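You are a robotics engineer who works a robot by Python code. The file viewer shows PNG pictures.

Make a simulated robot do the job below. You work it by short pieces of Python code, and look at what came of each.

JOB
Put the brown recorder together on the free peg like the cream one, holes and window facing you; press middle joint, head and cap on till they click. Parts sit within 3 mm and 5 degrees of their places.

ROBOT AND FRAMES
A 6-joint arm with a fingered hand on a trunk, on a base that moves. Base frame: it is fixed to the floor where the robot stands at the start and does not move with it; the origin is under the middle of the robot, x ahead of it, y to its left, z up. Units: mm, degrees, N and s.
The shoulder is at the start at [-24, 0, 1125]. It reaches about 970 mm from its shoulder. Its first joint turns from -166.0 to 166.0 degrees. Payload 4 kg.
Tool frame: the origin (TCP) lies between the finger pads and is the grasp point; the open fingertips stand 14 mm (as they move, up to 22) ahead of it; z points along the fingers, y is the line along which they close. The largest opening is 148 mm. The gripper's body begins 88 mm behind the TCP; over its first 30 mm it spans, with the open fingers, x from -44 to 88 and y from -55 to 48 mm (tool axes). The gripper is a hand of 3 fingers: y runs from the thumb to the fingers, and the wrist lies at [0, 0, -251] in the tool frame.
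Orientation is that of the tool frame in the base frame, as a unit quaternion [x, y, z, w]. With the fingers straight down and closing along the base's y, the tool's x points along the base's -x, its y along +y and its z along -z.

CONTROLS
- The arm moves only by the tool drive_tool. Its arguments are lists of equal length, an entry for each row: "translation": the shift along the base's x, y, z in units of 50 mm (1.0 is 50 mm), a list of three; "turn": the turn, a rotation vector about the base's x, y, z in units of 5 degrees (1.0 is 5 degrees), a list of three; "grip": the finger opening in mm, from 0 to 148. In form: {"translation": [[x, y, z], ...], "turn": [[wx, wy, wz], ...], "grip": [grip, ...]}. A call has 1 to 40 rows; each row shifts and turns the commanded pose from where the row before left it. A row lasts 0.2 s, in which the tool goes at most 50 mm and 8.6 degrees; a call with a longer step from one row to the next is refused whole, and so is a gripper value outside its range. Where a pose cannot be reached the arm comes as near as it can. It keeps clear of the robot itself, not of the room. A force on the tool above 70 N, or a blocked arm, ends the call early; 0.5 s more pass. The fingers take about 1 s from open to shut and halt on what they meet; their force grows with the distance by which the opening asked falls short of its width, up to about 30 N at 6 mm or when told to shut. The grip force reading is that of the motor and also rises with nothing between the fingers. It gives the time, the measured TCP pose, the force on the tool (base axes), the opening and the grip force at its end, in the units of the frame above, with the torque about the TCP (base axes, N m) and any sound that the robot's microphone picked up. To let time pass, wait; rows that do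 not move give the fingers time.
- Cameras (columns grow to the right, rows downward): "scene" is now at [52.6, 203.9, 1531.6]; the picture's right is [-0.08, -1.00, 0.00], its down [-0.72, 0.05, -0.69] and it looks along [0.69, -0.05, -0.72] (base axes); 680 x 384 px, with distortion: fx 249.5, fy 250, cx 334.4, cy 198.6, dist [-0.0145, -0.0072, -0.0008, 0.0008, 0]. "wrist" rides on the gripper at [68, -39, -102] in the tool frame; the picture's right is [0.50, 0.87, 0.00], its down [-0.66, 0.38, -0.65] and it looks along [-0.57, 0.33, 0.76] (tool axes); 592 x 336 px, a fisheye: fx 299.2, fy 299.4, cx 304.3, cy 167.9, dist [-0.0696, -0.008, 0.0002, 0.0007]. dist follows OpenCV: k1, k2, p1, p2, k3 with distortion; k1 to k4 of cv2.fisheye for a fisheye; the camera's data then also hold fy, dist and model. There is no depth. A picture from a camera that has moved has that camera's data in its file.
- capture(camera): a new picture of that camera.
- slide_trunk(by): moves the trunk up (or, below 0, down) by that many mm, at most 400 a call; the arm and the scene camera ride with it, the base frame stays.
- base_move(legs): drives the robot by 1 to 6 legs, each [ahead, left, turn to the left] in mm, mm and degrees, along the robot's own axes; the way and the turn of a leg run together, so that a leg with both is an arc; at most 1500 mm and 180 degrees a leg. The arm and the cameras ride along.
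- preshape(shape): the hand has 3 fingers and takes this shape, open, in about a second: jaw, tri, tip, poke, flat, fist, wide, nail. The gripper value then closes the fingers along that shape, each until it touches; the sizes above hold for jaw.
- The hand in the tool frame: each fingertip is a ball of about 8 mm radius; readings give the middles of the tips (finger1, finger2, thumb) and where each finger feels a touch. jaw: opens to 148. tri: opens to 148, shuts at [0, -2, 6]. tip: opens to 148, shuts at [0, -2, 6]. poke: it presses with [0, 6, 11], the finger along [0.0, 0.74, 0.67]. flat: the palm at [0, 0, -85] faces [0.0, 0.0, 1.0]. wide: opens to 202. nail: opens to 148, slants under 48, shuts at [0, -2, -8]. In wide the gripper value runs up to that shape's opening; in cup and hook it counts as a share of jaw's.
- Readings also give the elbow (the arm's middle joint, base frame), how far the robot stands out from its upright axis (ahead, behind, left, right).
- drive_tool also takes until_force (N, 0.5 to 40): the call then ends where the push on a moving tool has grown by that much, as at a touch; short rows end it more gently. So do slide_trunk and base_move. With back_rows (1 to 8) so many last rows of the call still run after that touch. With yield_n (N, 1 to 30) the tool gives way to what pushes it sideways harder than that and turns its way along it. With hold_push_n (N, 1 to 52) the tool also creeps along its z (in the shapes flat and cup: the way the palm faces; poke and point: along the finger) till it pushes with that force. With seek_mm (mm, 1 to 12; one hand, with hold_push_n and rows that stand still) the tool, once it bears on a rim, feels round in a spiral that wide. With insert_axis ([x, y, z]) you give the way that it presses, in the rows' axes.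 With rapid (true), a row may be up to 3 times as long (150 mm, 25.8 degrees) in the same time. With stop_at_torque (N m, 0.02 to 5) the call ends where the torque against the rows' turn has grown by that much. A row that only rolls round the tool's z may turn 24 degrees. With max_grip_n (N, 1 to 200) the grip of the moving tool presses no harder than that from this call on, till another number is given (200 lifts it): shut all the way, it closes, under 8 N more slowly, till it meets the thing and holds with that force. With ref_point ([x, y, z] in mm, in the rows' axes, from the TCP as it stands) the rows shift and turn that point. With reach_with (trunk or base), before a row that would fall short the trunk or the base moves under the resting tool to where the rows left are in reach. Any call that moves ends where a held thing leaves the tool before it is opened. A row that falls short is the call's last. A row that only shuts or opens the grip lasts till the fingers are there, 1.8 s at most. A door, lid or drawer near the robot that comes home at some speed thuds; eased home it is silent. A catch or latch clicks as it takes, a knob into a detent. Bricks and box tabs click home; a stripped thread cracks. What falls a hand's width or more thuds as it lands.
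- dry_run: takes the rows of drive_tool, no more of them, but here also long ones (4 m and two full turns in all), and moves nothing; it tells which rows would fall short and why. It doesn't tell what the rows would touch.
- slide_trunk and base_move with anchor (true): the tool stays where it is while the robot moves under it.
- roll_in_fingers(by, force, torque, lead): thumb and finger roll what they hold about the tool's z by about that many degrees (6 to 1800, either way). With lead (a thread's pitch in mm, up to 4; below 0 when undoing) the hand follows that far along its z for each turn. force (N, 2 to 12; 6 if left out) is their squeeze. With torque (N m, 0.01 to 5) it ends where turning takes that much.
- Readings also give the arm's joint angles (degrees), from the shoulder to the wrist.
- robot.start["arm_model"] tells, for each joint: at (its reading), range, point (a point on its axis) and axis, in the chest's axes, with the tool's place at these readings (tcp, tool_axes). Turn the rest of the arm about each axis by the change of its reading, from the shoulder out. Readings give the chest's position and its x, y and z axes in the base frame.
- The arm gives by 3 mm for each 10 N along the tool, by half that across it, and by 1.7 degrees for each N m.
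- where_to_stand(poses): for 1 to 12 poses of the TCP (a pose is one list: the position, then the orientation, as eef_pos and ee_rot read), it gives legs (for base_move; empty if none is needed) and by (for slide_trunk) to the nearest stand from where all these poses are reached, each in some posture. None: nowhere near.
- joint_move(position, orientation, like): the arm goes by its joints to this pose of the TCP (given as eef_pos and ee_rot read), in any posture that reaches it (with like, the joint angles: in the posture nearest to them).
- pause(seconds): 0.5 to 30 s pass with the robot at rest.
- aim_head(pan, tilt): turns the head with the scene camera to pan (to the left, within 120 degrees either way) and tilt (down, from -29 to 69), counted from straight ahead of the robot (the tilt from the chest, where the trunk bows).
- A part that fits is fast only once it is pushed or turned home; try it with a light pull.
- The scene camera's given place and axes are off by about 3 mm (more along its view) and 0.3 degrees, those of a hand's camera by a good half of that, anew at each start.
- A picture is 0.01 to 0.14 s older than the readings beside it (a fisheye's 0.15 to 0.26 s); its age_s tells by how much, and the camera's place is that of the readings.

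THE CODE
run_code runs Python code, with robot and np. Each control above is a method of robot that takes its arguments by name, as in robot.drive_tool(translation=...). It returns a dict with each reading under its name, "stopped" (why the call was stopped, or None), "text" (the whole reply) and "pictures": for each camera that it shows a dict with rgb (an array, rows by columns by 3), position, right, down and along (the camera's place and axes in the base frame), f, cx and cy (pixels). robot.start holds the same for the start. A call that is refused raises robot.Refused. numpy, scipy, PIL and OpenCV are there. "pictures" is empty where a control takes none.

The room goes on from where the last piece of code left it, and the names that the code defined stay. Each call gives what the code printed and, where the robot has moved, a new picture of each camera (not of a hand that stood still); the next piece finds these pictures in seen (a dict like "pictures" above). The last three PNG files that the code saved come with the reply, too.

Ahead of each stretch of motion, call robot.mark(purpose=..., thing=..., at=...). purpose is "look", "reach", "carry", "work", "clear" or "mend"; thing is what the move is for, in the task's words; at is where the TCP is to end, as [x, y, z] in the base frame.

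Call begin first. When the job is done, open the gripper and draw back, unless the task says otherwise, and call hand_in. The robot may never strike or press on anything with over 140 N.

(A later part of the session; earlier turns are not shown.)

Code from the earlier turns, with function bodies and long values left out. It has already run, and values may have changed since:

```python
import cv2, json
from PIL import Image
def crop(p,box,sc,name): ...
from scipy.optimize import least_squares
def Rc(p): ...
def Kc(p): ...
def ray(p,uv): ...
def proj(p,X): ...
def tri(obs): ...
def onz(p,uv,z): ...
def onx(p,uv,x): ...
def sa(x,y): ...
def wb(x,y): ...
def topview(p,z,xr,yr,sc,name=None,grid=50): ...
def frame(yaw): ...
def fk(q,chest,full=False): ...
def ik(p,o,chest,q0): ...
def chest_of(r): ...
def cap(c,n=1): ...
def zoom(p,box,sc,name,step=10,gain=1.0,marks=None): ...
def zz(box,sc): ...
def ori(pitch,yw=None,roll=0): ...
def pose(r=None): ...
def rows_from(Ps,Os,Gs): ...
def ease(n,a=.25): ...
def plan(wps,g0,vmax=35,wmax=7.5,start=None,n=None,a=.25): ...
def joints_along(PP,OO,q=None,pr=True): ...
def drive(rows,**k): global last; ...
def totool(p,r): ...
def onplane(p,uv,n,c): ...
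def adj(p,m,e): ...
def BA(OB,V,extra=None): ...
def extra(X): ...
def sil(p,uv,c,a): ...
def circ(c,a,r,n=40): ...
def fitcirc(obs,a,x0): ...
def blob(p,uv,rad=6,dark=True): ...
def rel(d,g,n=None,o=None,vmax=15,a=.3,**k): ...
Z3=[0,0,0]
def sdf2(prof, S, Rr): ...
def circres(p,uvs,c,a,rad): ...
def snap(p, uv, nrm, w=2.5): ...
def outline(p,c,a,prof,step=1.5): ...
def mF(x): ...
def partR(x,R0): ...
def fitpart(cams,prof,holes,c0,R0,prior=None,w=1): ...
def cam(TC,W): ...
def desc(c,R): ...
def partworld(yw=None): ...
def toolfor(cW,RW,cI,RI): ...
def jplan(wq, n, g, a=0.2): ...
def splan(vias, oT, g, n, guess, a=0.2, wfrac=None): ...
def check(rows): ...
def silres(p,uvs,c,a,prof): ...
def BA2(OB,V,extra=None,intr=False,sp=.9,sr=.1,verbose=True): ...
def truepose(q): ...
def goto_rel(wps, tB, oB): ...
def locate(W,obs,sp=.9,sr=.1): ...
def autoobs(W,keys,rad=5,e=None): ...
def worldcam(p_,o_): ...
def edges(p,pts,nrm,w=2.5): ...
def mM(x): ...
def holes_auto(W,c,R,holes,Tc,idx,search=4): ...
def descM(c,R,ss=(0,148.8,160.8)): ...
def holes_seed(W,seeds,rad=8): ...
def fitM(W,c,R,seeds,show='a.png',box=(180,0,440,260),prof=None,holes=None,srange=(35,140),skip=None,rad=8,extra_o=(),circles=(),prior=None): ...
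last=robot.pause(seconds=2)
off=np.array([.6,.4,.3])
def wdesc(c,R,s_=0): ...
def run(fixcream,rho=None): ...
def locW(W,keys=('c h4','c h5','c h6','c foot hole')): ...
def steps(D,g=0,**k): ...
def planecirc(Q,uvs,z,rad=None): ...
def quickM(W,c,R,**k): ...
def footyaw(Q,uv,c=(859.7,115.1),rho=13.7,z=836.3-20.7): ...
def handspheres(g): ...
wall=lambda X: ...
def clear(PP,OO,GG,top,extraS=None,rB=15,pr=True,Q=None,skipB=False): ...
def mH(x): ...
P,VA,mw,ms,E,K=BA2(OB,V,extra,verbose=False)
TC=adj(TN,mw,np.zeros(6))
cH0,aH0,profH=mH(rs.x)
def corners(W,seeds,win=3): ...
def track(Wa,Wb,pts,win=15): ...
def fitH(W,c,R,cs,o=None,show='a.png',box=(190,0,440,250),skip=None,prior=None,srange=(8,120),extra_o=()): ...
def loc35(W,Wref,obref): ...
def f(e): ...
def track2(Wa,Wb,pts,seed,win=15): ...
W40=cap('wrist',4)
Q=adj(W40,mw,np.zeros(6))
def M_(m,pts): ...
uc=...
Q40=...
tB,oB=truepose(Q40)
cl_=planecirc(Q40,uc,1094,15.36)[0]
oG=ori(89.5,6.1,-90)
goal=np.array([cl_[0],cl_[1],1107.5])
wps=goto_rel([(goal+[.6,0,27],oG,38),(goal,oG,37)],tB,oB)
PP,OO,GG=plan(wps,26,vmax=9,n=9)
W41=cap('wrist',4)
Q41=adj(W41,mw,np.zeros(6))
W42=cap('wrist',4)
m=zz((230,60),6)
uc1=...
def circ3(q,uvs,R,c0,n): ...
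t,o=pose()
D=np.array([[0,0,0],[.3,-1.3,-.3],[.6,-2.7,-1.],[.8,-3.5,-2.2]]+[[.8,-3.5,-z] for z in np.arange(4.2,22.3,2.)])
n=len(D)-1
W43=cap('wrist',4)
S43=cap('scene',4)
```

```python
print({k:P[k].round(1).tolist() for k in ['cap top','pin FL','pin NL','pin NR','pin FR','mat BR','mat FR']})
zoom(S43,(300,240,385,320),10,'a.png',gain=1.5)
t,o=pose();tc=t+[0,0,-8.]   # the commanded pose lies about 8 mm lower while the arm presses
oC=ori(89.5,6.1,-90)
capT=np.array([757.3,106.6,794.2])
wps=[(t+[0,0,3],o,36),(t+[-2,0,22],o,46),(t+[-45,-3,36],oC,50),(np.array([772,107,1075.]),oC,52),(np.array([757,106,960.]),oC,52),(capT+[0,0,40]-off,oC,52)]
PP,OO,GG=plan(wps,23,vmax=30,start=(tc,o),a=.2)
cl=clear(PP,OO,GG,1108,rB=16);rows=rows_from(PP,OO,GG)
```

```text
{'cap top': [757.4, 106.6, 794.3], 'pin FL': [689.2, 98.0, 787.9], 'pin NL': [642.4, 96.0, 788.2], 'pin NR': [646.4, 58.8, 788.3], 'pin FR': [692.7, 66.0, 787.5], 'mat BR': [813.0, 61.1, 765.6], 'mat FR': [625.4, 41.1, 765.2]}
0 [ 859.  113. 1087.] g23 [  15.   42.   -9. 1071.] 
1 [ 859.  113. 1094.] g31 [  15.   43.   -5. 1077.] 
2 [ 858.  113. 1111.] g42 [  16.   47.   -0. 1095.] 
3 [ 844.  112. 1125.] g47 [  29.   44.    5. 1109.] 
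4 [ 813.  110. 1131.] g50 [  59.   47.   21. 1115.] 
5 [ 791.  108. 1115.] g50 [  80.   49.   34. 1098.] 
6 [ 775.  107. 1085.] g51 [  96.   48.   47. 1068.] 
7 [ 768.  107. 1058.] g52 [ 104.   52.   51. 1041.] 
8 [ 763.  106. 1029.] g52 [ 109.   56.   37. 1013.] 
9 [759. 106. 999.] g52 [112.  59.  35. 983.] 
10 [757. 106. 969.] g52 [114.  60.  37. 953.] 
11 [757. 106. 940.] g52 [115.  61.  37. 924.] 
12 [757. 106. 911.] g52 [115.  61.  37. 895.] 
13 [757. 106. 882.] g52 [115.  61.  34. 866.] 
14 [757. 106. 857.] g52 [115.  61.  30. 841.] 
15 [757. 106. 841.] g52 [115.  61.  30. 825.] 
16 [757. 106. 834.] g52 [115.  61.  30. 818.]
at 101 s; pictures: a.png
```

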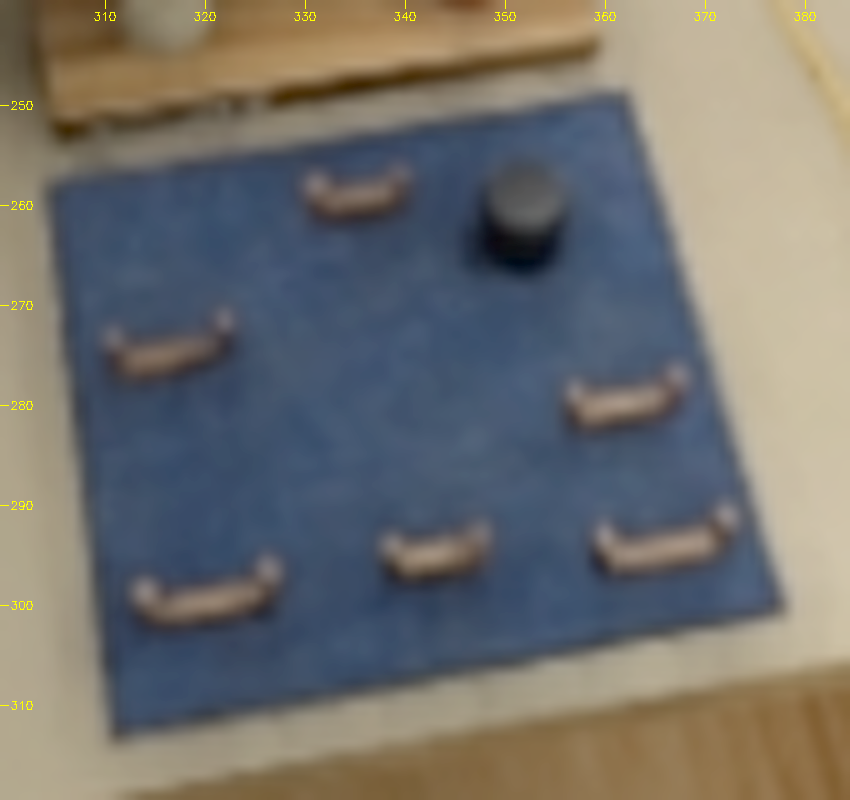

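```python
SA=adj(S43,ms,np.zeros(6)) if 'ms' in globals() else S43
print('ms' in globals(),proj(SA,P['cap top']),proj(SA,P['pin FL']),proj(SA,P['pin FR']),proj(SA,P['mat BR']))
for z in(782,785,788): print(z,onz(SA,(339.4,256.8),z),onz(SA,(330.8,257.6),z))
pinA=onz(SA,(339.4,256.8),785)
for roll in(-90,-70,-50,-110,-130):
  for g in(30,42,50):
    o_=ori(89.5,6.1,roll);S=handspheres(g);X=np.array([757.4,106.6,793])+o_.apply(S[:,:3])
    d=lambda p_:(np.hypot(np.linalg.norm(X[:,:2]-p_[:2],axis=1),np.maximum(X[:,2]-p_[2]+3,0))-S[:,3]-3.5).min()
    print(roll,g,round(d(pinA),1),round(d(P['pin FL']),1))
```

```text
True [352.06  259.071] [357.366 278.977] [367.18 277.28] [362.25  248.717]
782 [776.552 146.972 782.   ] [775.644 176.448 782.   ]
785 [774.756 147.197 785.   ] [773.852 176.555 785.   ]
788 [772.961 147.422 788.   ] [772.06  176.662 788.   ]
-90 30 2.1 15.5
-90 42 -1.5 10.3
-90 50 -2.7 7.1
-70 30 7.2 21.4
-70 42 5.5 18.0
-70 50 5.2 16.2
-50 30 17.0 33.7
-50 42 16.2 32.8
-50 50 15.8 32.7
-110 30 6.5 20.4
-110 42 4.6 16.7
-110 50 4.3 14.7
-130 30 16.1 32.3
-130 42 15.4 31.2
-130 50 14.9 30.8
at 101 s; pictures: none, as the robot has not moved
```

```python
t,o=pose();tc=t+[0,0,-8.]
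o1=ori(89.5,6.1,-52)
wps=[(t+[-3,0,26],o,47),(t+[-45,-3,38],ori(89.5,6.1,-87),48),(np.array([770,107,1075.]),ori(89.5,6.1,-78),48),(np.array([756.5,106,960.]),ori(89.5,6.1,-62),48),(capT+[0,0,36]-off,o1,48)]
PP,OO,GG=plan(wps,44,vmax=30,start=(t+[0,0,12],o),a=.2,n=17)
PP=np.vstack([tc,tc+[0,0,4],tc+[0,0,8],tc+[0,0,13],PP]);OO=[o]*4+OO;GG=np.r_[23,27,36,42,GG]
cl=clear(PP,OO,GG,1108,rB=16);rows=rows_from(PP,OO,GG);check(rows)
```

```text
0 [ 859.  113. 1087.] g23 [  15.   42.   -9. 1071.] 
1 [ 859.  113. 1091.] g27 [  15.   42.   -7. 1075.] 
2 [ 859.  113. 1095.] g36 [  15.   43.   -3. 1078.] 
3 [ 859.  113. 1100.] g42 [  15.   44.    0. 1083.] 
4 [ 859.  113. 1107.] g44 [  15.   46.    1. 1090.] 
5 [ 858.  113. 1114.] g45 [  16.   47.    1. 1097.] 
6 [ 853.  113. 1124.] g47 [  21.   47.    5. 1107.] 
7 [ 831.  111. 1131.] g47 [  42.   46.   12. 1115.] 
8 [ 806.  110. 1131.] g48 [  65.   50.   24. 1115.] 
9 [ 787.  108. 1111.] g48 [  85.   51.   33. 1095.] 
10 [ 773.  107. 1084.] g48 [  99.   49.   41. 1067.] 
11 [ 767.  107. 1059.] g48 [ 105.   52.   40. 1043.] 
12 [ 762.  106. 1033.] g48 [ 108.   55.   39. 1017.] 
13 [ 759.  106. 1006.] g48 [109.  58.  38. 990.] 
14 [757. 106. 978.] g48 [108.  60.  36. 962.] 
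15 [757. 106. 952.] g48 [107.  62.  33. 935.] 
16 [757. 106. 925.] g48 [106.  63.  31. 909.] 
17 [757. 106. 898.] g48 [104.  64.  29. 882.] 
18 [757. 106. 872.] g48 [103.  61.  27. 855.] 
19 [757. 106. 850.] g48 [103.  58.  25. 834.] 
20 [757. 106. 836.] g48 [102.  57.  25. 820.] 
21 [757. 106. 830.] g48 [102.  56.  24. 814.] 
21 rows; max turn 3.7 max step 31.1
every row is in reach
fingertips at the last pose, as now bent (base frame): [[771.0, 116.0, 821.0], [755.0, 91.0, 821.0], [741.0, 116.0, 821.0]]
at 101 s; pictures: scene, wrist
```

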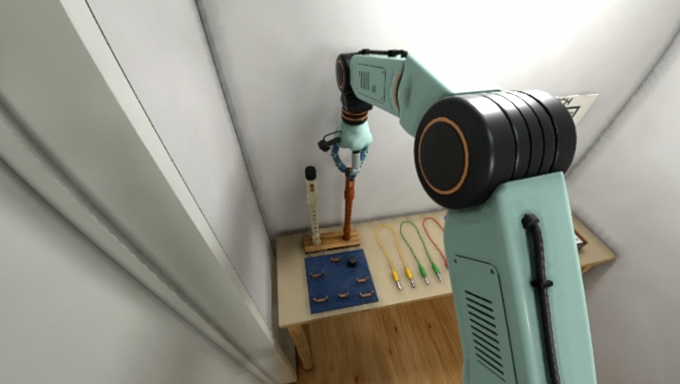

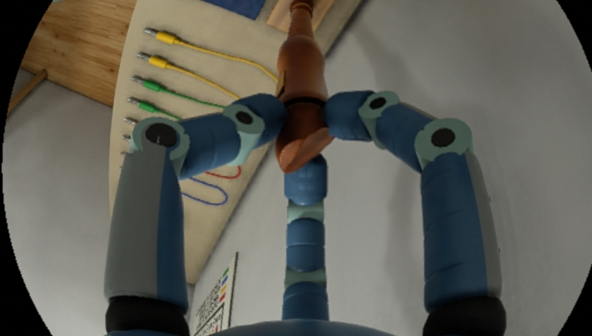

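```python
t,o=pose()
robot.mark(purpose='clear',thing='head',at=(t+[-3,0,34]).tolist())
D=np.array([[0,0,0],[0,0,5.5],[0,0,11],[0,0,17],[0,0,26],[-.5,0,36],[-3,0,45]])
r=steps(D,[27,37,44,48,48,48])
W44=cap('wrist',5);S44=cap('scene',6)
Q44=adj(W44,mw,np.zeros(6))
zoom(W44,(230,0,380,150),6,'a.png',gain=1.5,marks=np.vstack([proj(Q44,circ(np.array([859,114.6,1083.3]),np.array([0,0,1.]),15.4)),proj(Q44,np.array([P[k] for k in ['mat BR','stand FR top','stand BR top']]))]))
SA=adj(S44,ms,np.zeros(6))
zoom(S44,(295,150,385,250),9,'b.png',gain=1.3,marks=np.vstack([outline(SA,np.array([859,114.6,1107.8]),np.array([0,0,-1.]),profH,6)]))
```

```text
{'stopped': None, 'eef_pos': [852.9, 115.6, 1128.0], 'ee_rot': [0.677, 0.736, -0.001, 0.003], 'wrist_force': [0.2, -0.2, -0.6], 'torque': [0.03, -0.02, 0.06], 'gripper_width': 46.6, 'gripper_force': 0.1, 'fingertips': [[27.5, 15.9, 5.8], [-27.6, 15.9, 6.5], [-0.4, -32.2, 7.0]], 'joint angles': [-12.1, 30.7, 0.0, 61.0, -1.9, 80.8, 7.5]}
["joints allow a turn about the tool's z of: [160.0, -180.0]"]
at 103 s; pictures: scene, wrist, a.png, b.png
```

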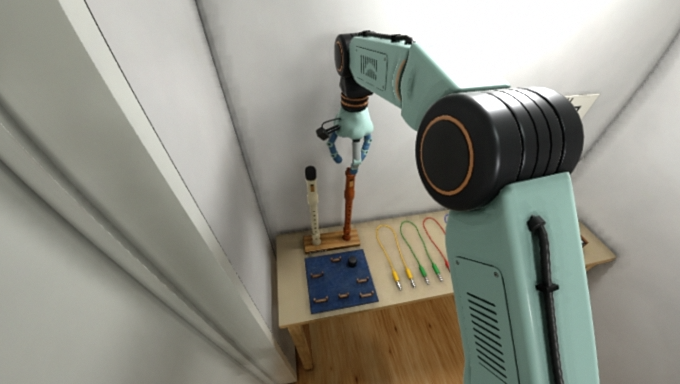

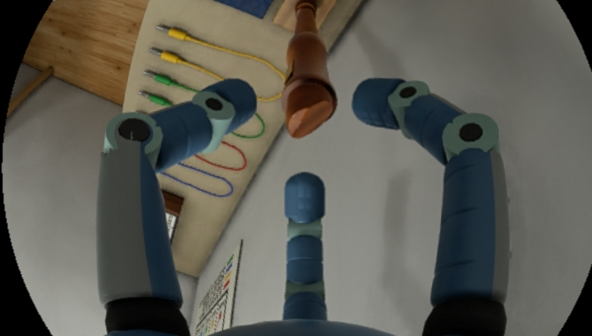

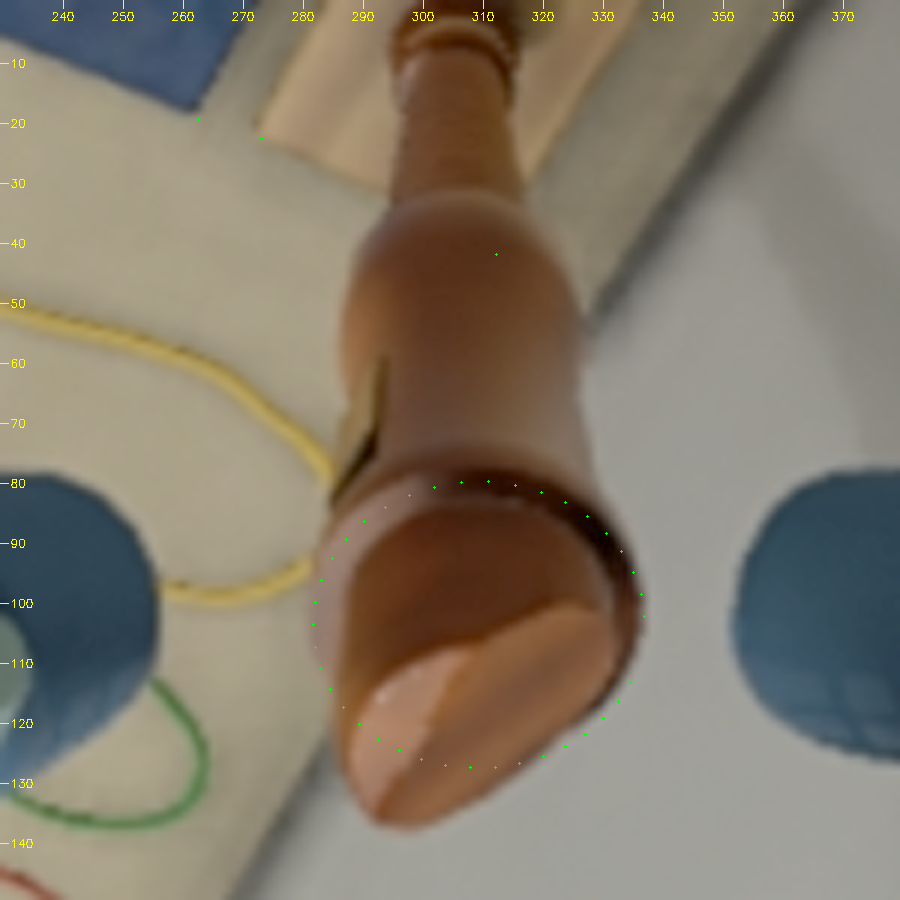

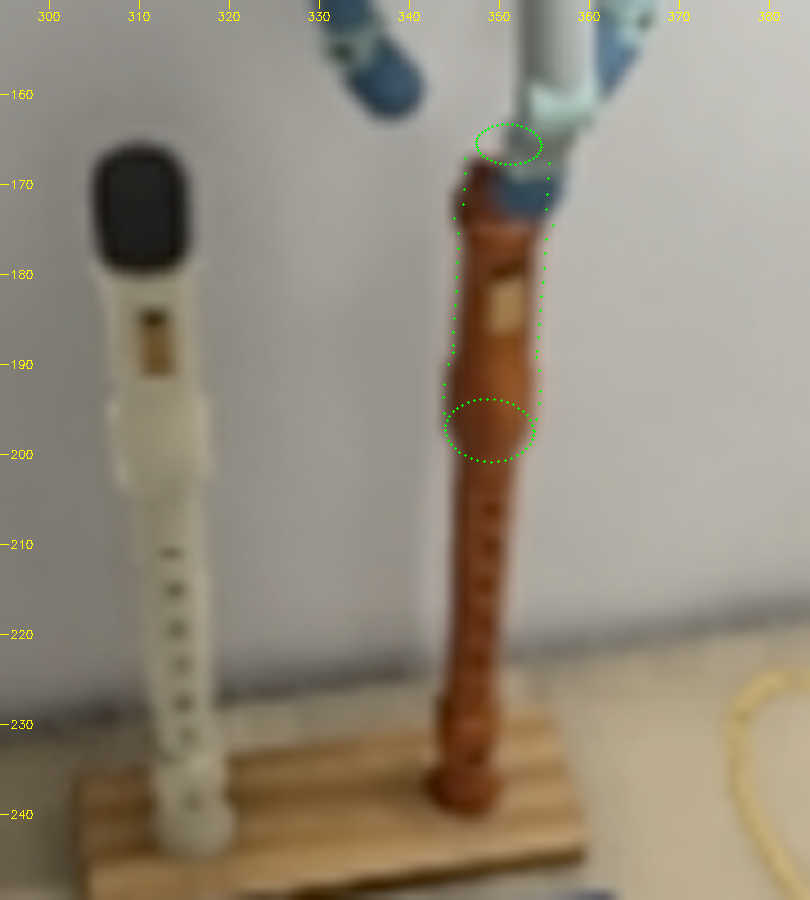

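```python
m=zz((230,0),6)
uc2=M_(m,[(308,620),(314,560),(345,510),(400,477),(470,464),(540,472),(600,505),(635,555),(644,600),(638,650)])
Q44=locate(W44,[('mat BR',M_(m,[(195,113)])[0]),('stand FR top',M_(m,[(254,131)])[0])])
for z in (1082.3,1083.3,1084.3): print(z,planecirc(Q44,uc2,z,15.5),planecirc(Q44,uc2,z))
tB,oB=truepose(Q44);print(tB)
t,o=pose()
wps=[(t+[-42,-3,4],ori(89.5,6.1,-87),48),(np.array([770,107,1075.]),ori(89.5,6.1,-78),48),(np.array([756.5,106,960.]),ori(89.5,6.1,-62),48),(capT+[0,0,34]-off,o1,48)]
PP,OO,GG=plan(wps,48,vmax=32,a=.2,n=15)
cl=clear(PP,OO,GG,1108,rB=16,pr=False);print(cl.round().T);rows=rows_from(PP,OO,GG)
print(np.linalg.norm(np.diff(PP,axis=0),axis=1).round())
robot.mark(purpose='reach',thing='cap',at=(capT+[0,0,-2]).tolist())
r=drive(rows)
W45=cap('wrist',5);S45=cap('scene',5)
Q45=adj(W45,mw,np.zeros(6));u=proj(Q45,capT);x,y=int(u[0]),int(u[1])
Image.fromarray(cv2.resize(W45['rgb'],None,fx=2,fy=2,interpolation=cv2.INTER_CUBIC)).save('a.png')
zoom(W45,(x-55,y-70,x+55,y+45),8,'b.png',gain=2.0,marks=np.vstack([proj(Q45,circ(capT,np.array([0,0,1.]),13)),proj(Q45,circ(capT-[0,0,28.8],np.array([0,0,1.]),15))]))
```

```text
e [ 1.112 -0.352  0.148  0.093 -0.057 -0.017] res [0.2 0.4]
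1082.3 (array([859.39, 115.2 ,   8.  ]), np.float64(0.39)) (array([859.56, 114.85,  15.82]), np.float64(0.32))
1083.3 (array([859.12, 115.53,   8.  ]), np.float64(0.36)) (array([859.24, 115.29,  15.72]), np.float64(0.31))
1084.3 (array([858.86, 115.85,   8.  ]), np.float64(0.33)) (array([858.92, 115.73,  15.61]), np.float64(0.31))
[ 854.873  117.31  1128.394]
[[  17.   25.   43.   66.   87.  100.  106.  108.  109.  107.  106.  105.  104.  103.  102.  102.]
 [  45.   44.   43.   48.   51.   49.   53.   56.   59.   61.   63.   64.   62.   59.   57.   56.]
 [   8.    9.   14.   26.   35.   41.   40.   39.   37.   34.   32.   30.   28.   26.   25.   24.]
 [1112. 1114. 1115. 1114. 1093. 1063. 1036. 1008.  978.  949.  920.  891.  862.  836.  819.  812.]]
[ 8. 18. 22. 29. 33. 27. 29. 30. 29. 29. 29. 29. 26. 17.  7.]
{'stopped': None, 'eef_pos': [758.9, 105.6, 826.8], 'ee_rot': [0.875, 0.484, 0.008, 0.0], 'wrist_force': [0.2, -0.1, 1.0], 'torque': [0.03, 0.01, 0.0], 'gripper_width': 46.6, 'gripper_force': 0.0, 'fingertips': [[27.5, 15.9, 5.8], [-27.6, 15.9, 6.5], [-0.4, -32.2, 7.0]], 'joint angles': [-11.9, 39.4, 0.0, 102.1, -2.8, 30.3, 46.1]}
["joints allow a turn about the tool's z of: [120.0, -220.0]"]
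at 107 s; pictures: scene, wrist, a.png, b.png
```

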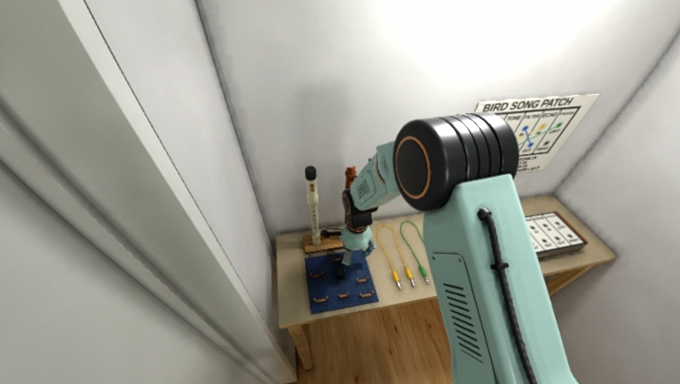

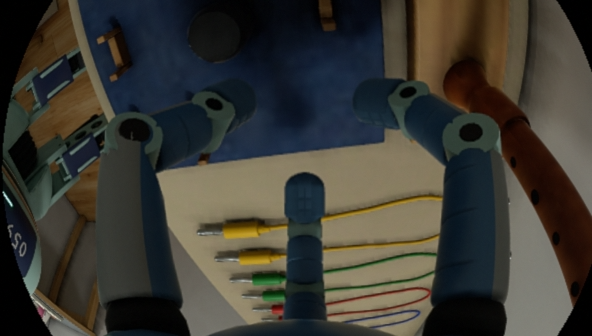

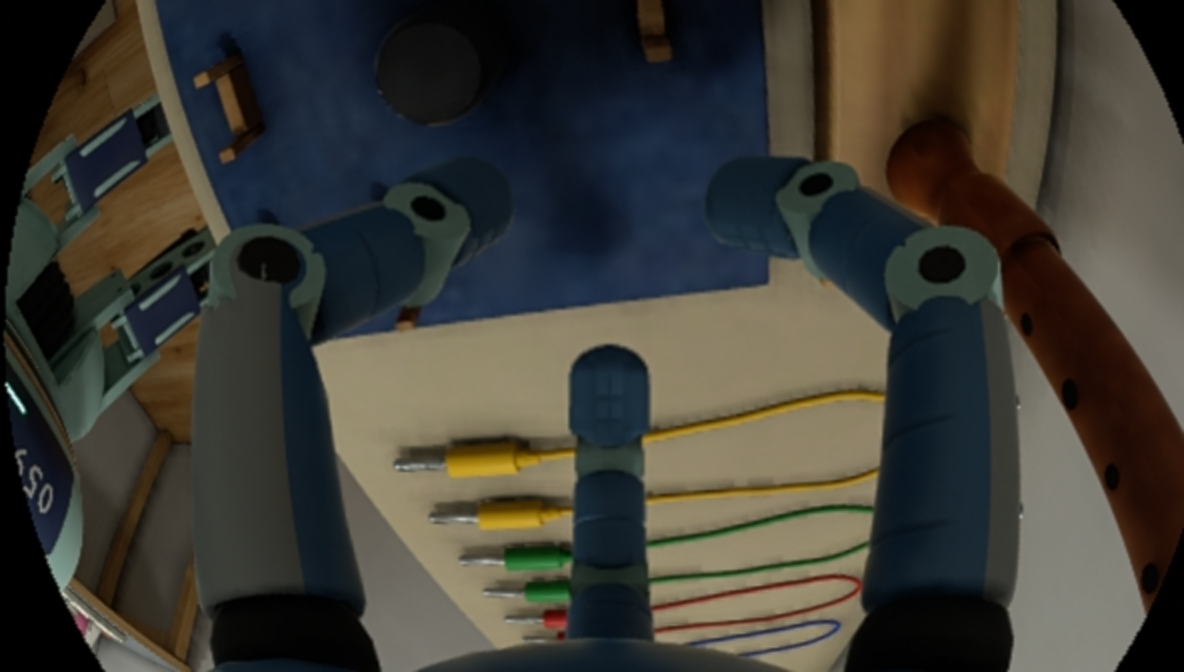

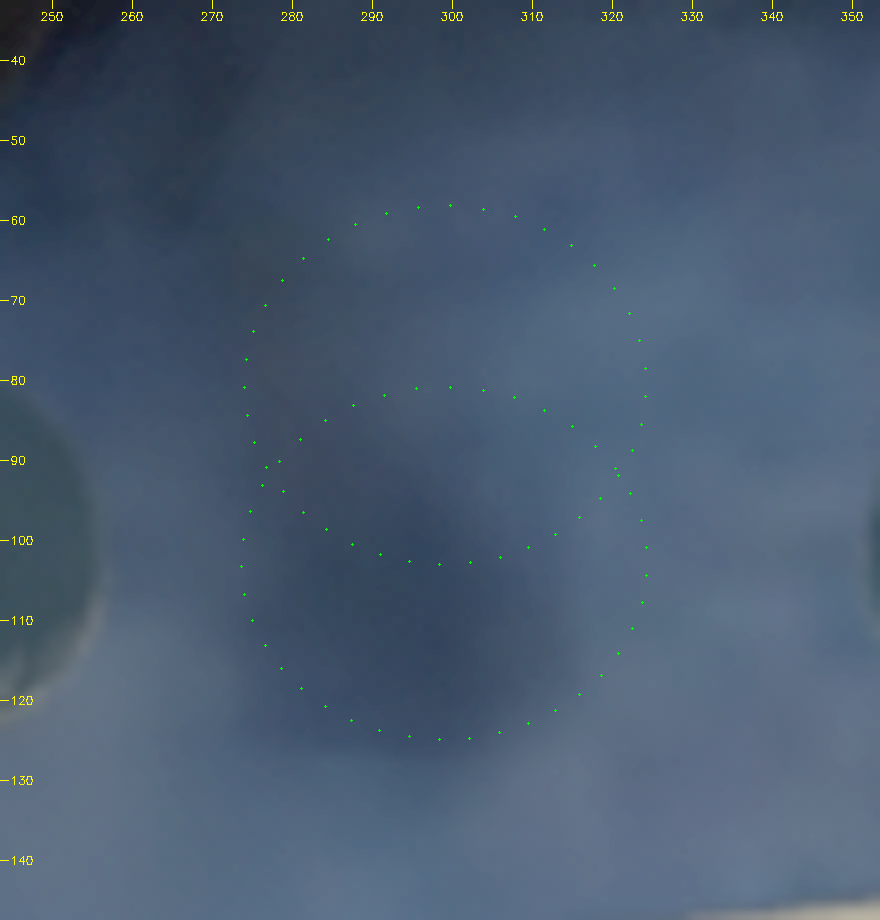

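```python
print(last['text'])
W46=cap('wrist',8);S46=cap('scene',6)
zoom(W46,(170,0,280,80),10,'a.png',gain=2.4)
zoom(S46,(300,225,385,320),10,'b.png',gain=1.5)
zoom(W46,(60,0,420,200),3,'c.png',gain=1.8,step=20,marks=proj(Q45,np.array([P[k] for k in ['mat BR','pin FL','pin FR','pin NL','pin NR','stand FR top']])))
print(np.abs(W46['rgb'].astype(float)-W45['rgb'])[0:80,170:280].mean())
```

```text
time: 106.4
eef_pos: [758.9, 105.6, 826.8]
ee_rot: [0.875, 0.484, 0.008, 0.0]
wrist_force: [0.2, -0.1, 1.0]
torque: [0.03, 0.01, 0.0]
gripper_width: 46.6
gripper_force: 0.0
shape: jaw
fingertips: [[27.5, 15.9, 5.8], [-27.6, 15.9, 6.5], [-0.4, -32.2, 7.0]]
joint angles: [-11.9, 39.4, 0.0, 102.1, -2.8, 30.3, 46.1]
elbow: [551.8, 52.2, 1352.6]
joints allow a turn about the tool's z of: [120.0, -220.0]
trunk travel left (down, up): [-275.0, 42.0]
robot x, y, heading: [279.5, -0.7, -0.3]
stands out: [543.0, 278.0, 341.0, 260.0]
chest position: [225.8, -0.3, 1129.8]
chest axes: [[0.9912, -0.0031, -0.1323], [0.0032, 1.0, 0.0], [0.1323, -0.0004, 0.9912]]
head pan, tilt: [-4.3, 46.0]
0.7125757575757575
at 107 s; pictures: a.png, b.png, c.png
```

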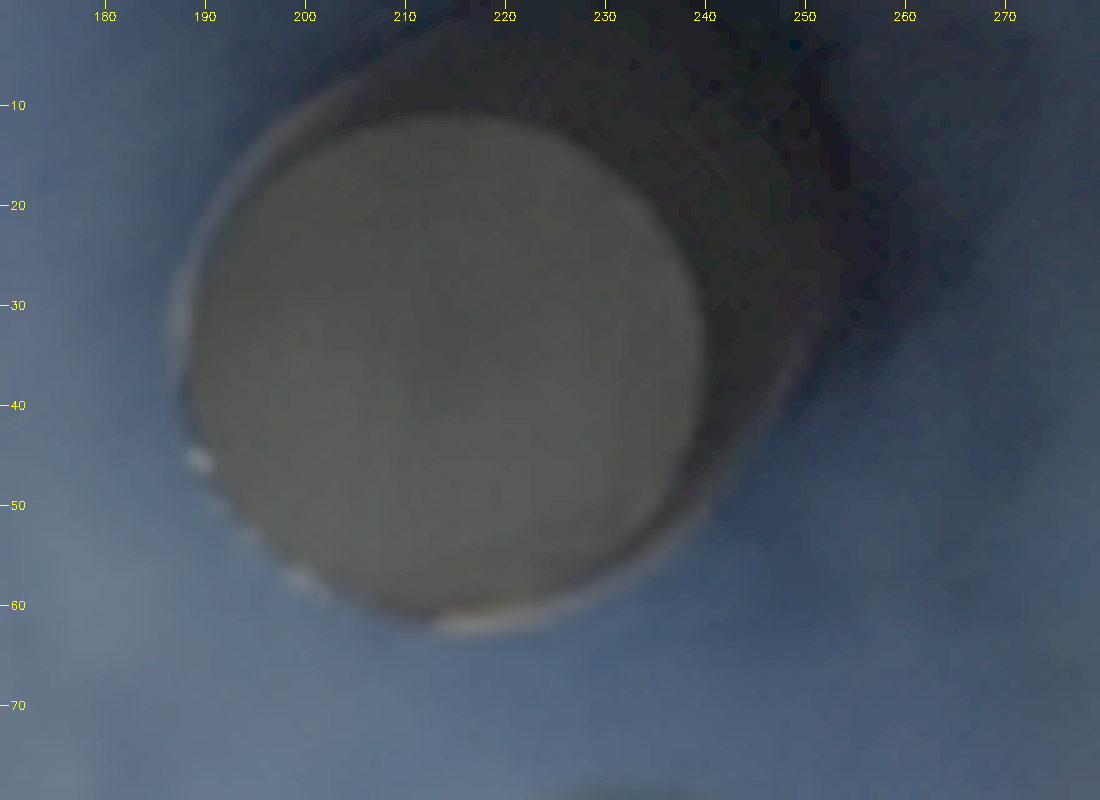

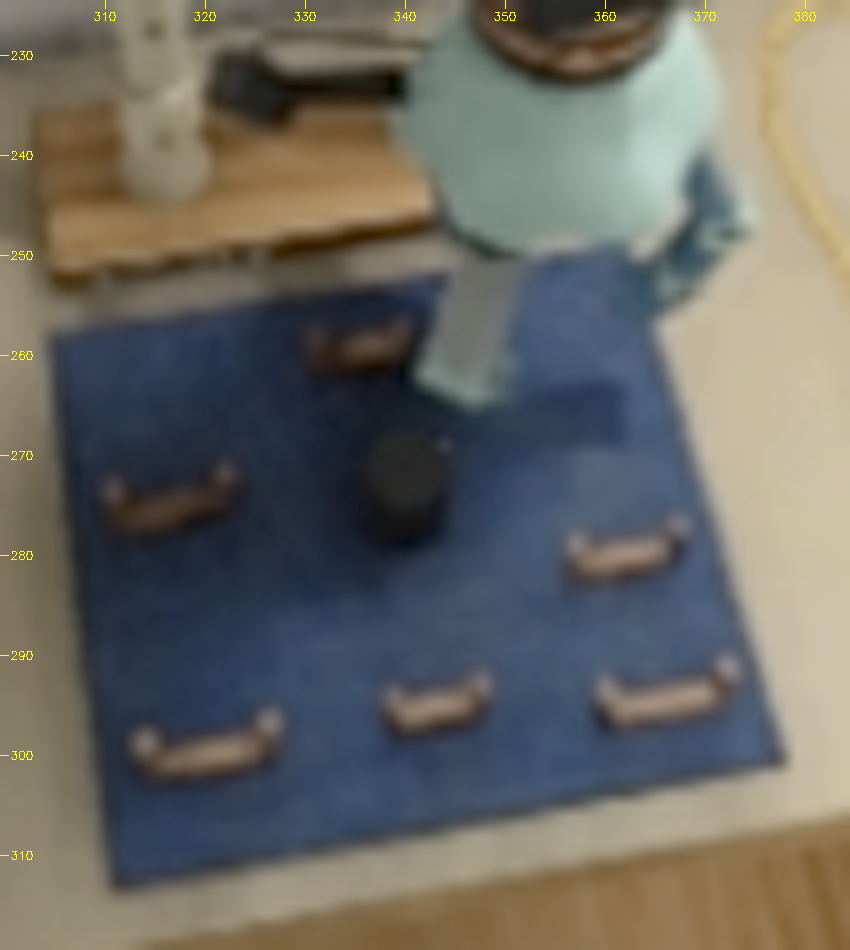

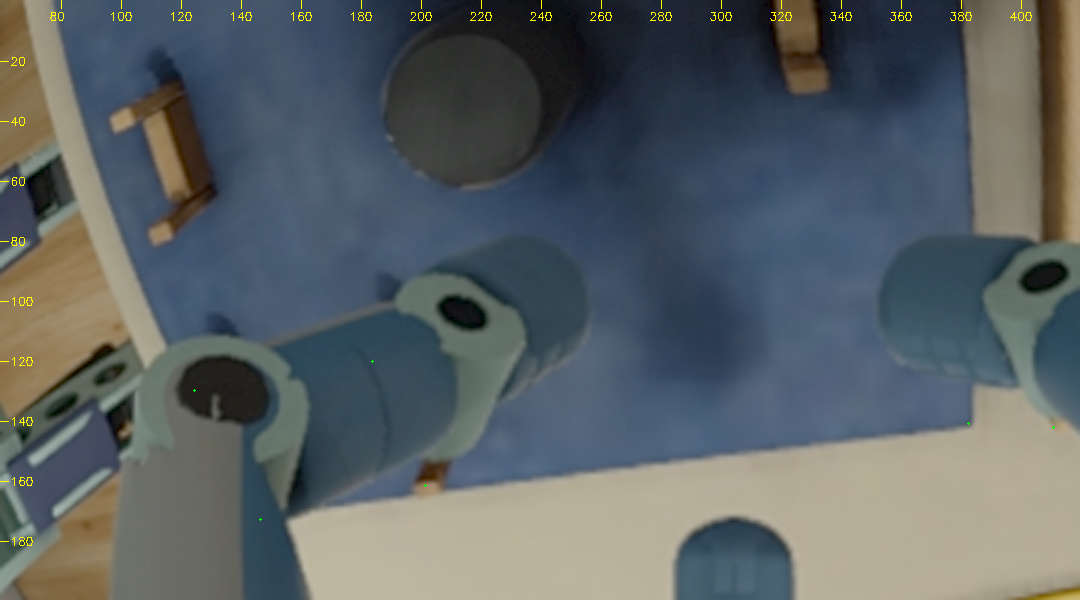

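```python
m=zz((170,0),10)
ut=M_(m,[(190,370),(200,280),(250,200),(330,142),(450,114),(560,134),(640,190),(690,270),(705,350),(692,440),(650,520),(570,585),(470,608)])
Q46=locate(W46,[('mat BR',(383.6,142.2)),('pin FR',(202.3,161.2))])
for z in(793.3,794.3,795.3): print(z,planecirc(Q46,ut,z))
SA=adj(S46,ms,np.zeros(6));print('scene',onz(SA,(340.2,271.3),794.3),'matBR',proj(SA,P['mat BR']),'pinFL',proj(SA,P['pin FL']))
cp=np.r_[planecirc(Q46,ut,794.3)[0][:2],794.3]
pins=[onz(Q46,(329,26),785),onz(Q46,(113,77.5),785),onz(Q46,(101,40),785),onz(SA,(322,271.8),787),P['pin FL'],onz(SA,(347.6,293),785),onz(SA,(338.8,294.3),785)]
print(np.array(pins).round(1))
for roll in(-52,-70,-90,-110):
  for g in(30,46):
    o_=ori(89.5,6.1,roll);S=handspheres(g);X=np.array([cp[0],cp[1],791])+o_.apply(S[:,:3])
    d=lambda p_:(np.hypot(np.linalg.norm(X[:,:2]-p_[:2],axis=1),np.maximum(X[:,2]-p_[2]+3,0))-S[:,3]-3.5).min()
    print(roll,g,[round(d(p_)) for p_ in pins])
prc=np.array([[0,13.2],[4,15.2],[28.8,15.4]])
zoom(W46,(170,0,280,80),10,'a.png',gain=2.4,marks=outline(Q46,cp,np.array([0,0,-1.]),prc))
tB,oB=truepose(Q46);print(tB)
```

```text
e [-0.596  0.153 -0.344 -0.032  0.022  0.16 ] res [0.7 0.6]
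793.3 (array([ 92048.04,  90925.59, 128767.87]), np.float64(12.65))
794.3 (array([116628.71, 115356.06, 163423.78]), np.float64(12.56))
795.3 (array([142319.79, 140894.61, 199648.39]), np.float64(12.47))
scene [716.899 150.465 794.3  ] matBR [362.371 248.814] pinFL [357.493 279.177]
[[772.6 146.1 785. ]
 [644.1 132.9 785. ]
 [641.7 159.6 785. ]
 [723.3 208.8 787. ]
 [689.2  98.  787.9]
 [648.4 134.1 785. ]
 [646.4 161.2 785. ]]
-52 30 [163324, 163424, 163407, 163315, 163417, 163421, 163403]
-52 46 [163324, 163424, 163407, 163315, 163417, 163421, 163403]
-70 30 [163324, 163424, 163407, 163315, 163417, 163421, 163403]
-70 46 [163324, 163424, 163407, 163315, 163417, 163421, 163403]
-90 30 [163324, 163424, 163407, 163315, 163417, 163421, 163403]
-90 46 [163324, 163424, 163407, 163314, 163417, 163420, 163403]
-110 30 [163316, 163417, 163400, 163307, 163409, 163413, 163395]
-110 46 [163313, 163414, 163397, 163304, 163406, 163410, 163392]
[758.871 105.256 827.361]
at 107 s; pictures: a.png
```

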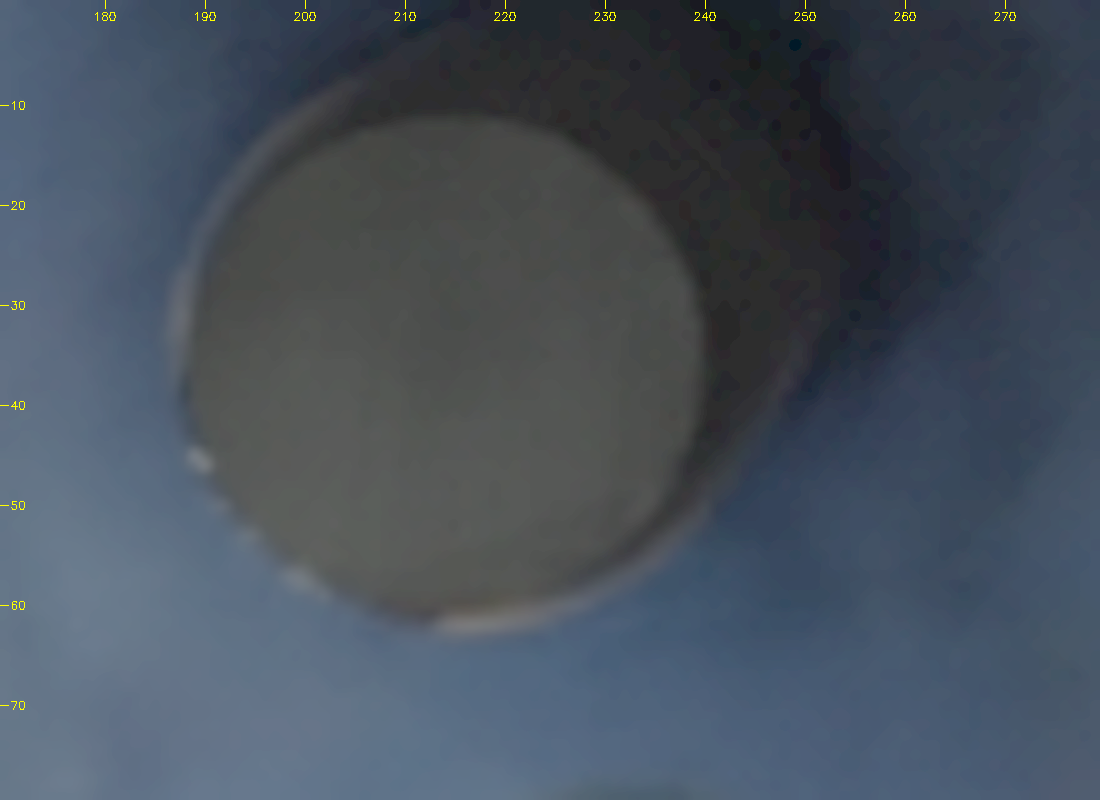

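```python
def planecirc(Q,uvs,z,rad=None):
    X=np.array([onz(Q,u,z) for u in uvs])[:,:2]
    f=lambda x:np.linalg.norm(X-x[:2],axis=1)-(rad or x[2])
    rs=least_squares(f,[*X.mean(0),12.]);return rs.x.round(2),np.abs(rs.fun).max().round(2)
for z in(793.3,794.3,795.3): print(z,planecirc(Q46,ut,z))
cp=np.r_[planecirc(Q46,ut,794.3)[0][:2],794.3]
for roll in(-52,-70,-90,-110):
  for g in(30,46):
    o_=ori(89.5,6.1,roll);S=handspheres(g);X=np.array([cp[0],cp[1],791])+o_.apply(S[:,:3])
    d=lambda p_:(np.hypot(np.linalg.norm(X[:,:2]-p_[:2],axis=1),np.maximum(X[:,2]-p_[2]+3,0))-S[:,3]-3.5).min()
    print(roll,g,[round(d(p_)) for p_ in pins])
prc=np.array([[0,13.2],[4,15.0],[28.8,15.4]])
zoom(W46,(170,0,280,80),10,'a.png',gain=2.4,marks=outline(Q46,cp,np.array([0,0,-1.]),prc))
```

```text
793.3 (array([717.39, 147.16,  13.22]), np.float64(0.21))
794.3 (array([717.7 , 147.4 ,  13.12]), np.float64(0.21))
795.3 (array([718.01, 147.64,  13.03]), np.float64(0.2))
-52 30 [17, 40, 30, 38, 16, 37, 25]
-52 46 [16, 39, 25, 38, 15, 36, 20]
-70 30 [28, 29, 24, 27, 28, 25, 20]
-70 46 [28, 25, 17, 26, 28, 21, 13]
-90 30 [31, 22, 26, 14, 32, 18, 23]
-90 46 [30, 15, 20, 11, 33, 11, 18]
-110 30 [19, 24, 37, 9, 20, 21, 34]
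-110 46 [18, 18, 34, 3, 19, 15, 32]
at 107 s; pictures: a.png
```

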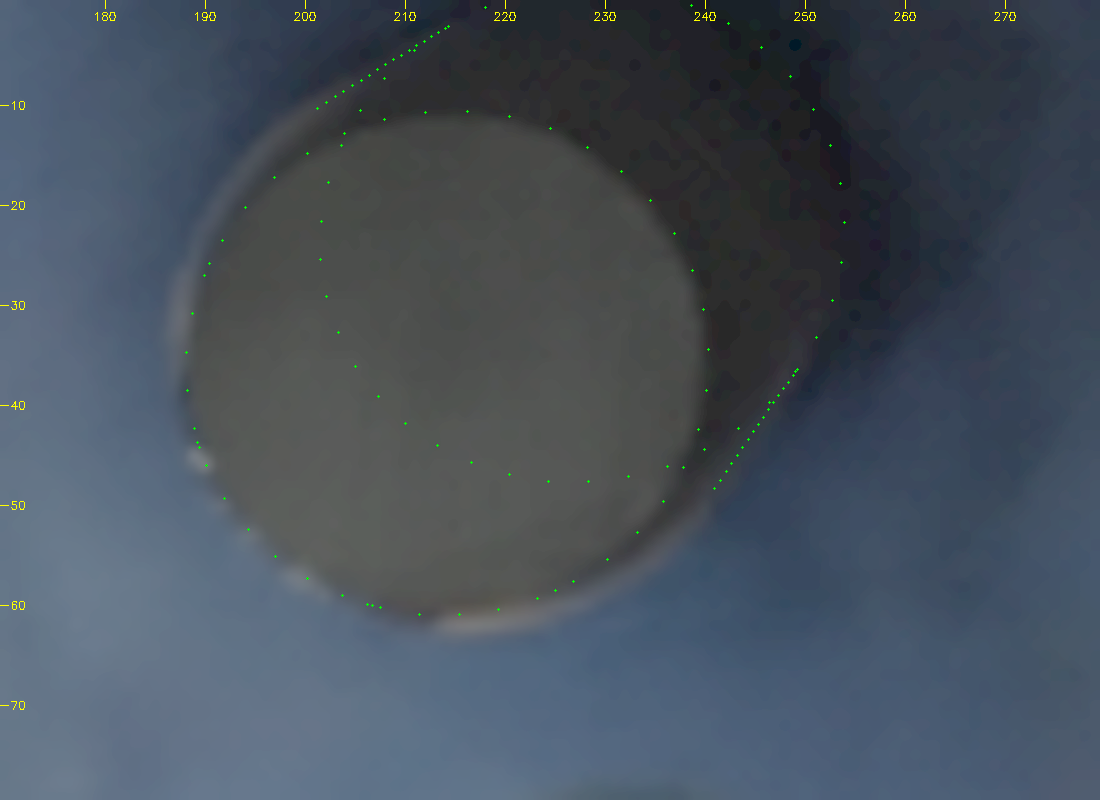

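```python
cp=np.array([717.6,147.7,794.3]);o2=ori(89.5,6.1,-72)
wps=goto_rel([(cp+[4,-4,30],ori(89.5,6.1,-70),46),(cp+[0,0,20],o2,46)],tB,oB)
PP,OO,GG=plan(wps,48,vmax=16,a=.3,n=7);GG[:]=48
print(PP.round());cl=clear(PP,OO,GG,1108,rB=16,pr=False);print(cl.min(0))
robot.mark(purpose='reach',thing='cap',at=(cp+[0,0,-3.5]).tolist())
r=drive(rows_from(PP,OO,GG))
W47=cap('wrist',6);Q47=adj(W47,mw,np.zeros(6));u=proj(Q47,cp);x,y=int(u[0]),int(u[1])
zoom(W47,(x-50,y-65,x+50,y+40),9,'a.png',gain=2.4,marks=outline(Q47,cp,np.array([0,0,-1.]),prc));print(x-50,y-65)
```

```text
[[759. 106. 827.]
 [755. 110. 827.]
 [746. 119. 827.]
 [737. 128. 826.]
 [729. 136. 825.]
 [723. 143. 824.]
 [719. 147. 818.]
 [718. 148. 814.]]
[ 99.891  54.783  21.758 797.494]
{'stopped': None, 'eef_pos': [715.9, 146.6, 814.2], 'ee_rot': [0.778, 0.628, 0.001, 0.003], 'wrist_force': [-0.2, -0.6, 0.3], 'torque': [-0.06, 0.01, -0.05], 'gripper_width': 46.6, 'gripper_force': 0.0, 'fingertips': [[27.5, 15.9, 5.8], [-27.6, 15.9, 6.5], [-0.4, -32.2, 7.0]], 'joint angles': [-17.9, 38.7, 0.0, 108.0, -5.9, 25.9, 35.1]}
["joints allow a turn about the tool's z of: [130.0, -210.0]"]
257 51
at 109 s; pictures: scene, wrist, a.png
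```

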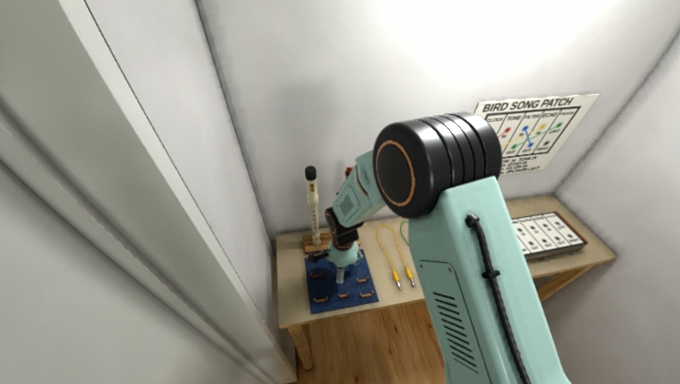

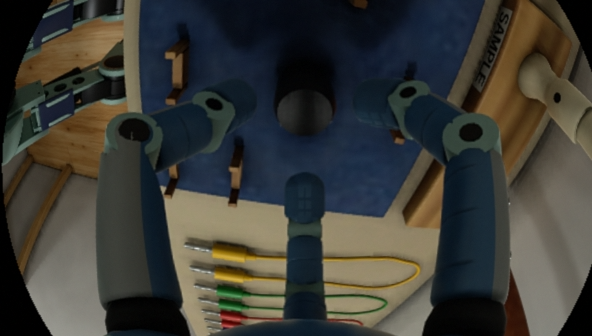

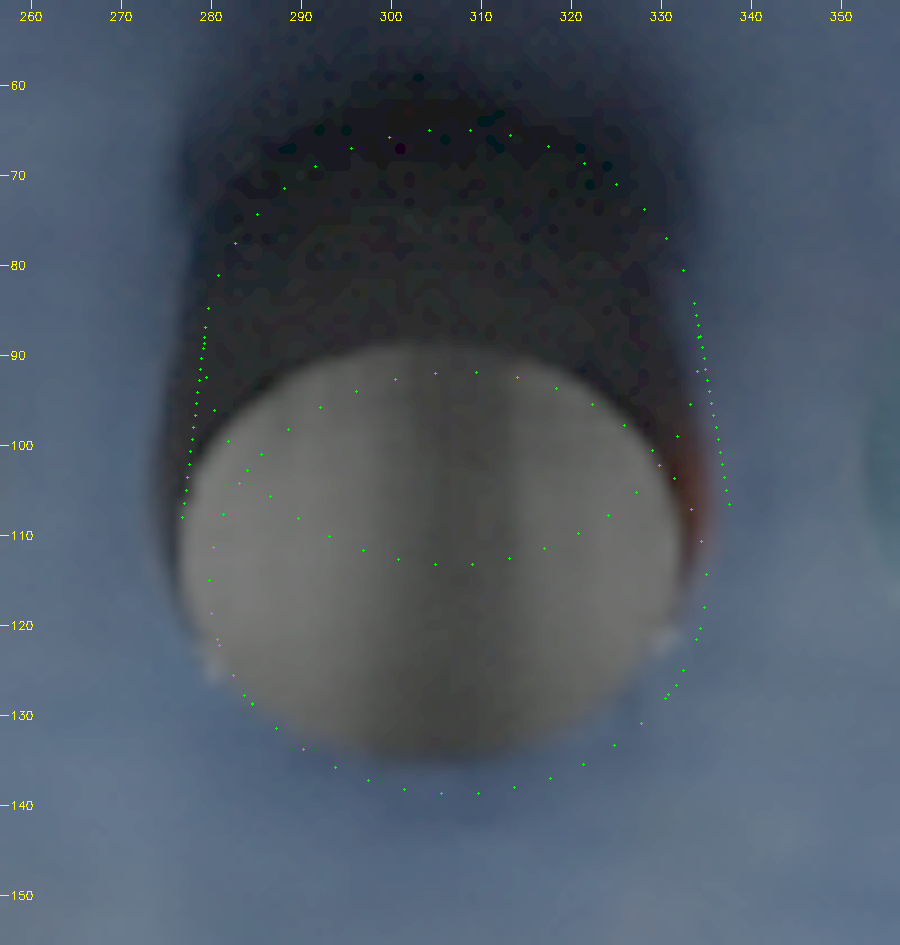

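```python
m=zz((257,51),9)
ut=M_(m,[(177,560),(190,480),(240,415),(320,365),(425,343),(530,360),(610,405),(665,470),(683,550),(660,640),(600,705),(520,752),(430,767),(340,752),(260,712),(200,640)])
print(circ3(cam(TC,W47),ut,13.12,[0,0,20],[0,0,1]))
Q47=locate(W47,[('mat BR',(383.3,216.2))]);print(proj(adj(W47,mw,np.zeros(6)),np.array([P['mat BR'],P['pin FL'],P['pin FR']])))
cc_=planecirc(Q47,ut,794.3);tB,oB=truepose(Q47);print(cc_,tB,oB.inv().apply(np.r_[cc_[0][:2],794.3]-tB))
```

```text
(array([ 2.88, -1.81, 20.28]), np.float64(0.26))
e [ 0.562 -0.019  0.458  0.024 -0.029 -0.002] res [0.1]
[[384.175 216.927]
 [234.542 168.493]
 [232.851 204.033]]
(array([716.37, 148.64,  13.27]), np.float64(0.24)) [717.121 146.168 815.827] [ 2.242 -1.431 21.517]
at 109 s; pictures: none, as the robot has not moved
```

```python
D=np.array([[0,0,0],[-.4,1.2,-2.5],[-.8,2.4,-7],[-.8,2.5,-12],[-.8,2.5,-17],[-.8,2.5,-21.5],[-.8,2.5,-24.2]])
r=steps(D,[46,44,42,41,40,40],until_force=4)
W48=cap('wrist',6)
zoom(W48,(245,70,365,200),8,'a.png',gain=2.4,marks=outline(TC,np.array([0,0,-3.]),np.array([0,0,1.]),prc))
```

```text
{'stopped': None, 'eef_pos': [718.2, 148.2, 791.6], 'ee_rot': [0.778, 0.628, 0.001, 0.003], 'wrist_force': [0.0, 0.7, 0.5], 'torque': [0.03, 0.01, -0.06], 'gripper_width': 39.1, 'gripper_force': 0.1, 'fingertips': [[23.9, 14.2, 5.4], [-23.6, 14.6, 5.6], [-0.3, -27.7, 5.9]], 'joint angles': [-18.0, 41.9, 0.0, 106.8, -6.4, 24.0, 35.8]}
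["joints allow a turn about the tool's z of: [130.0, -210.0]"]
at 110 s; pictures: scene, wrist, a.png
```

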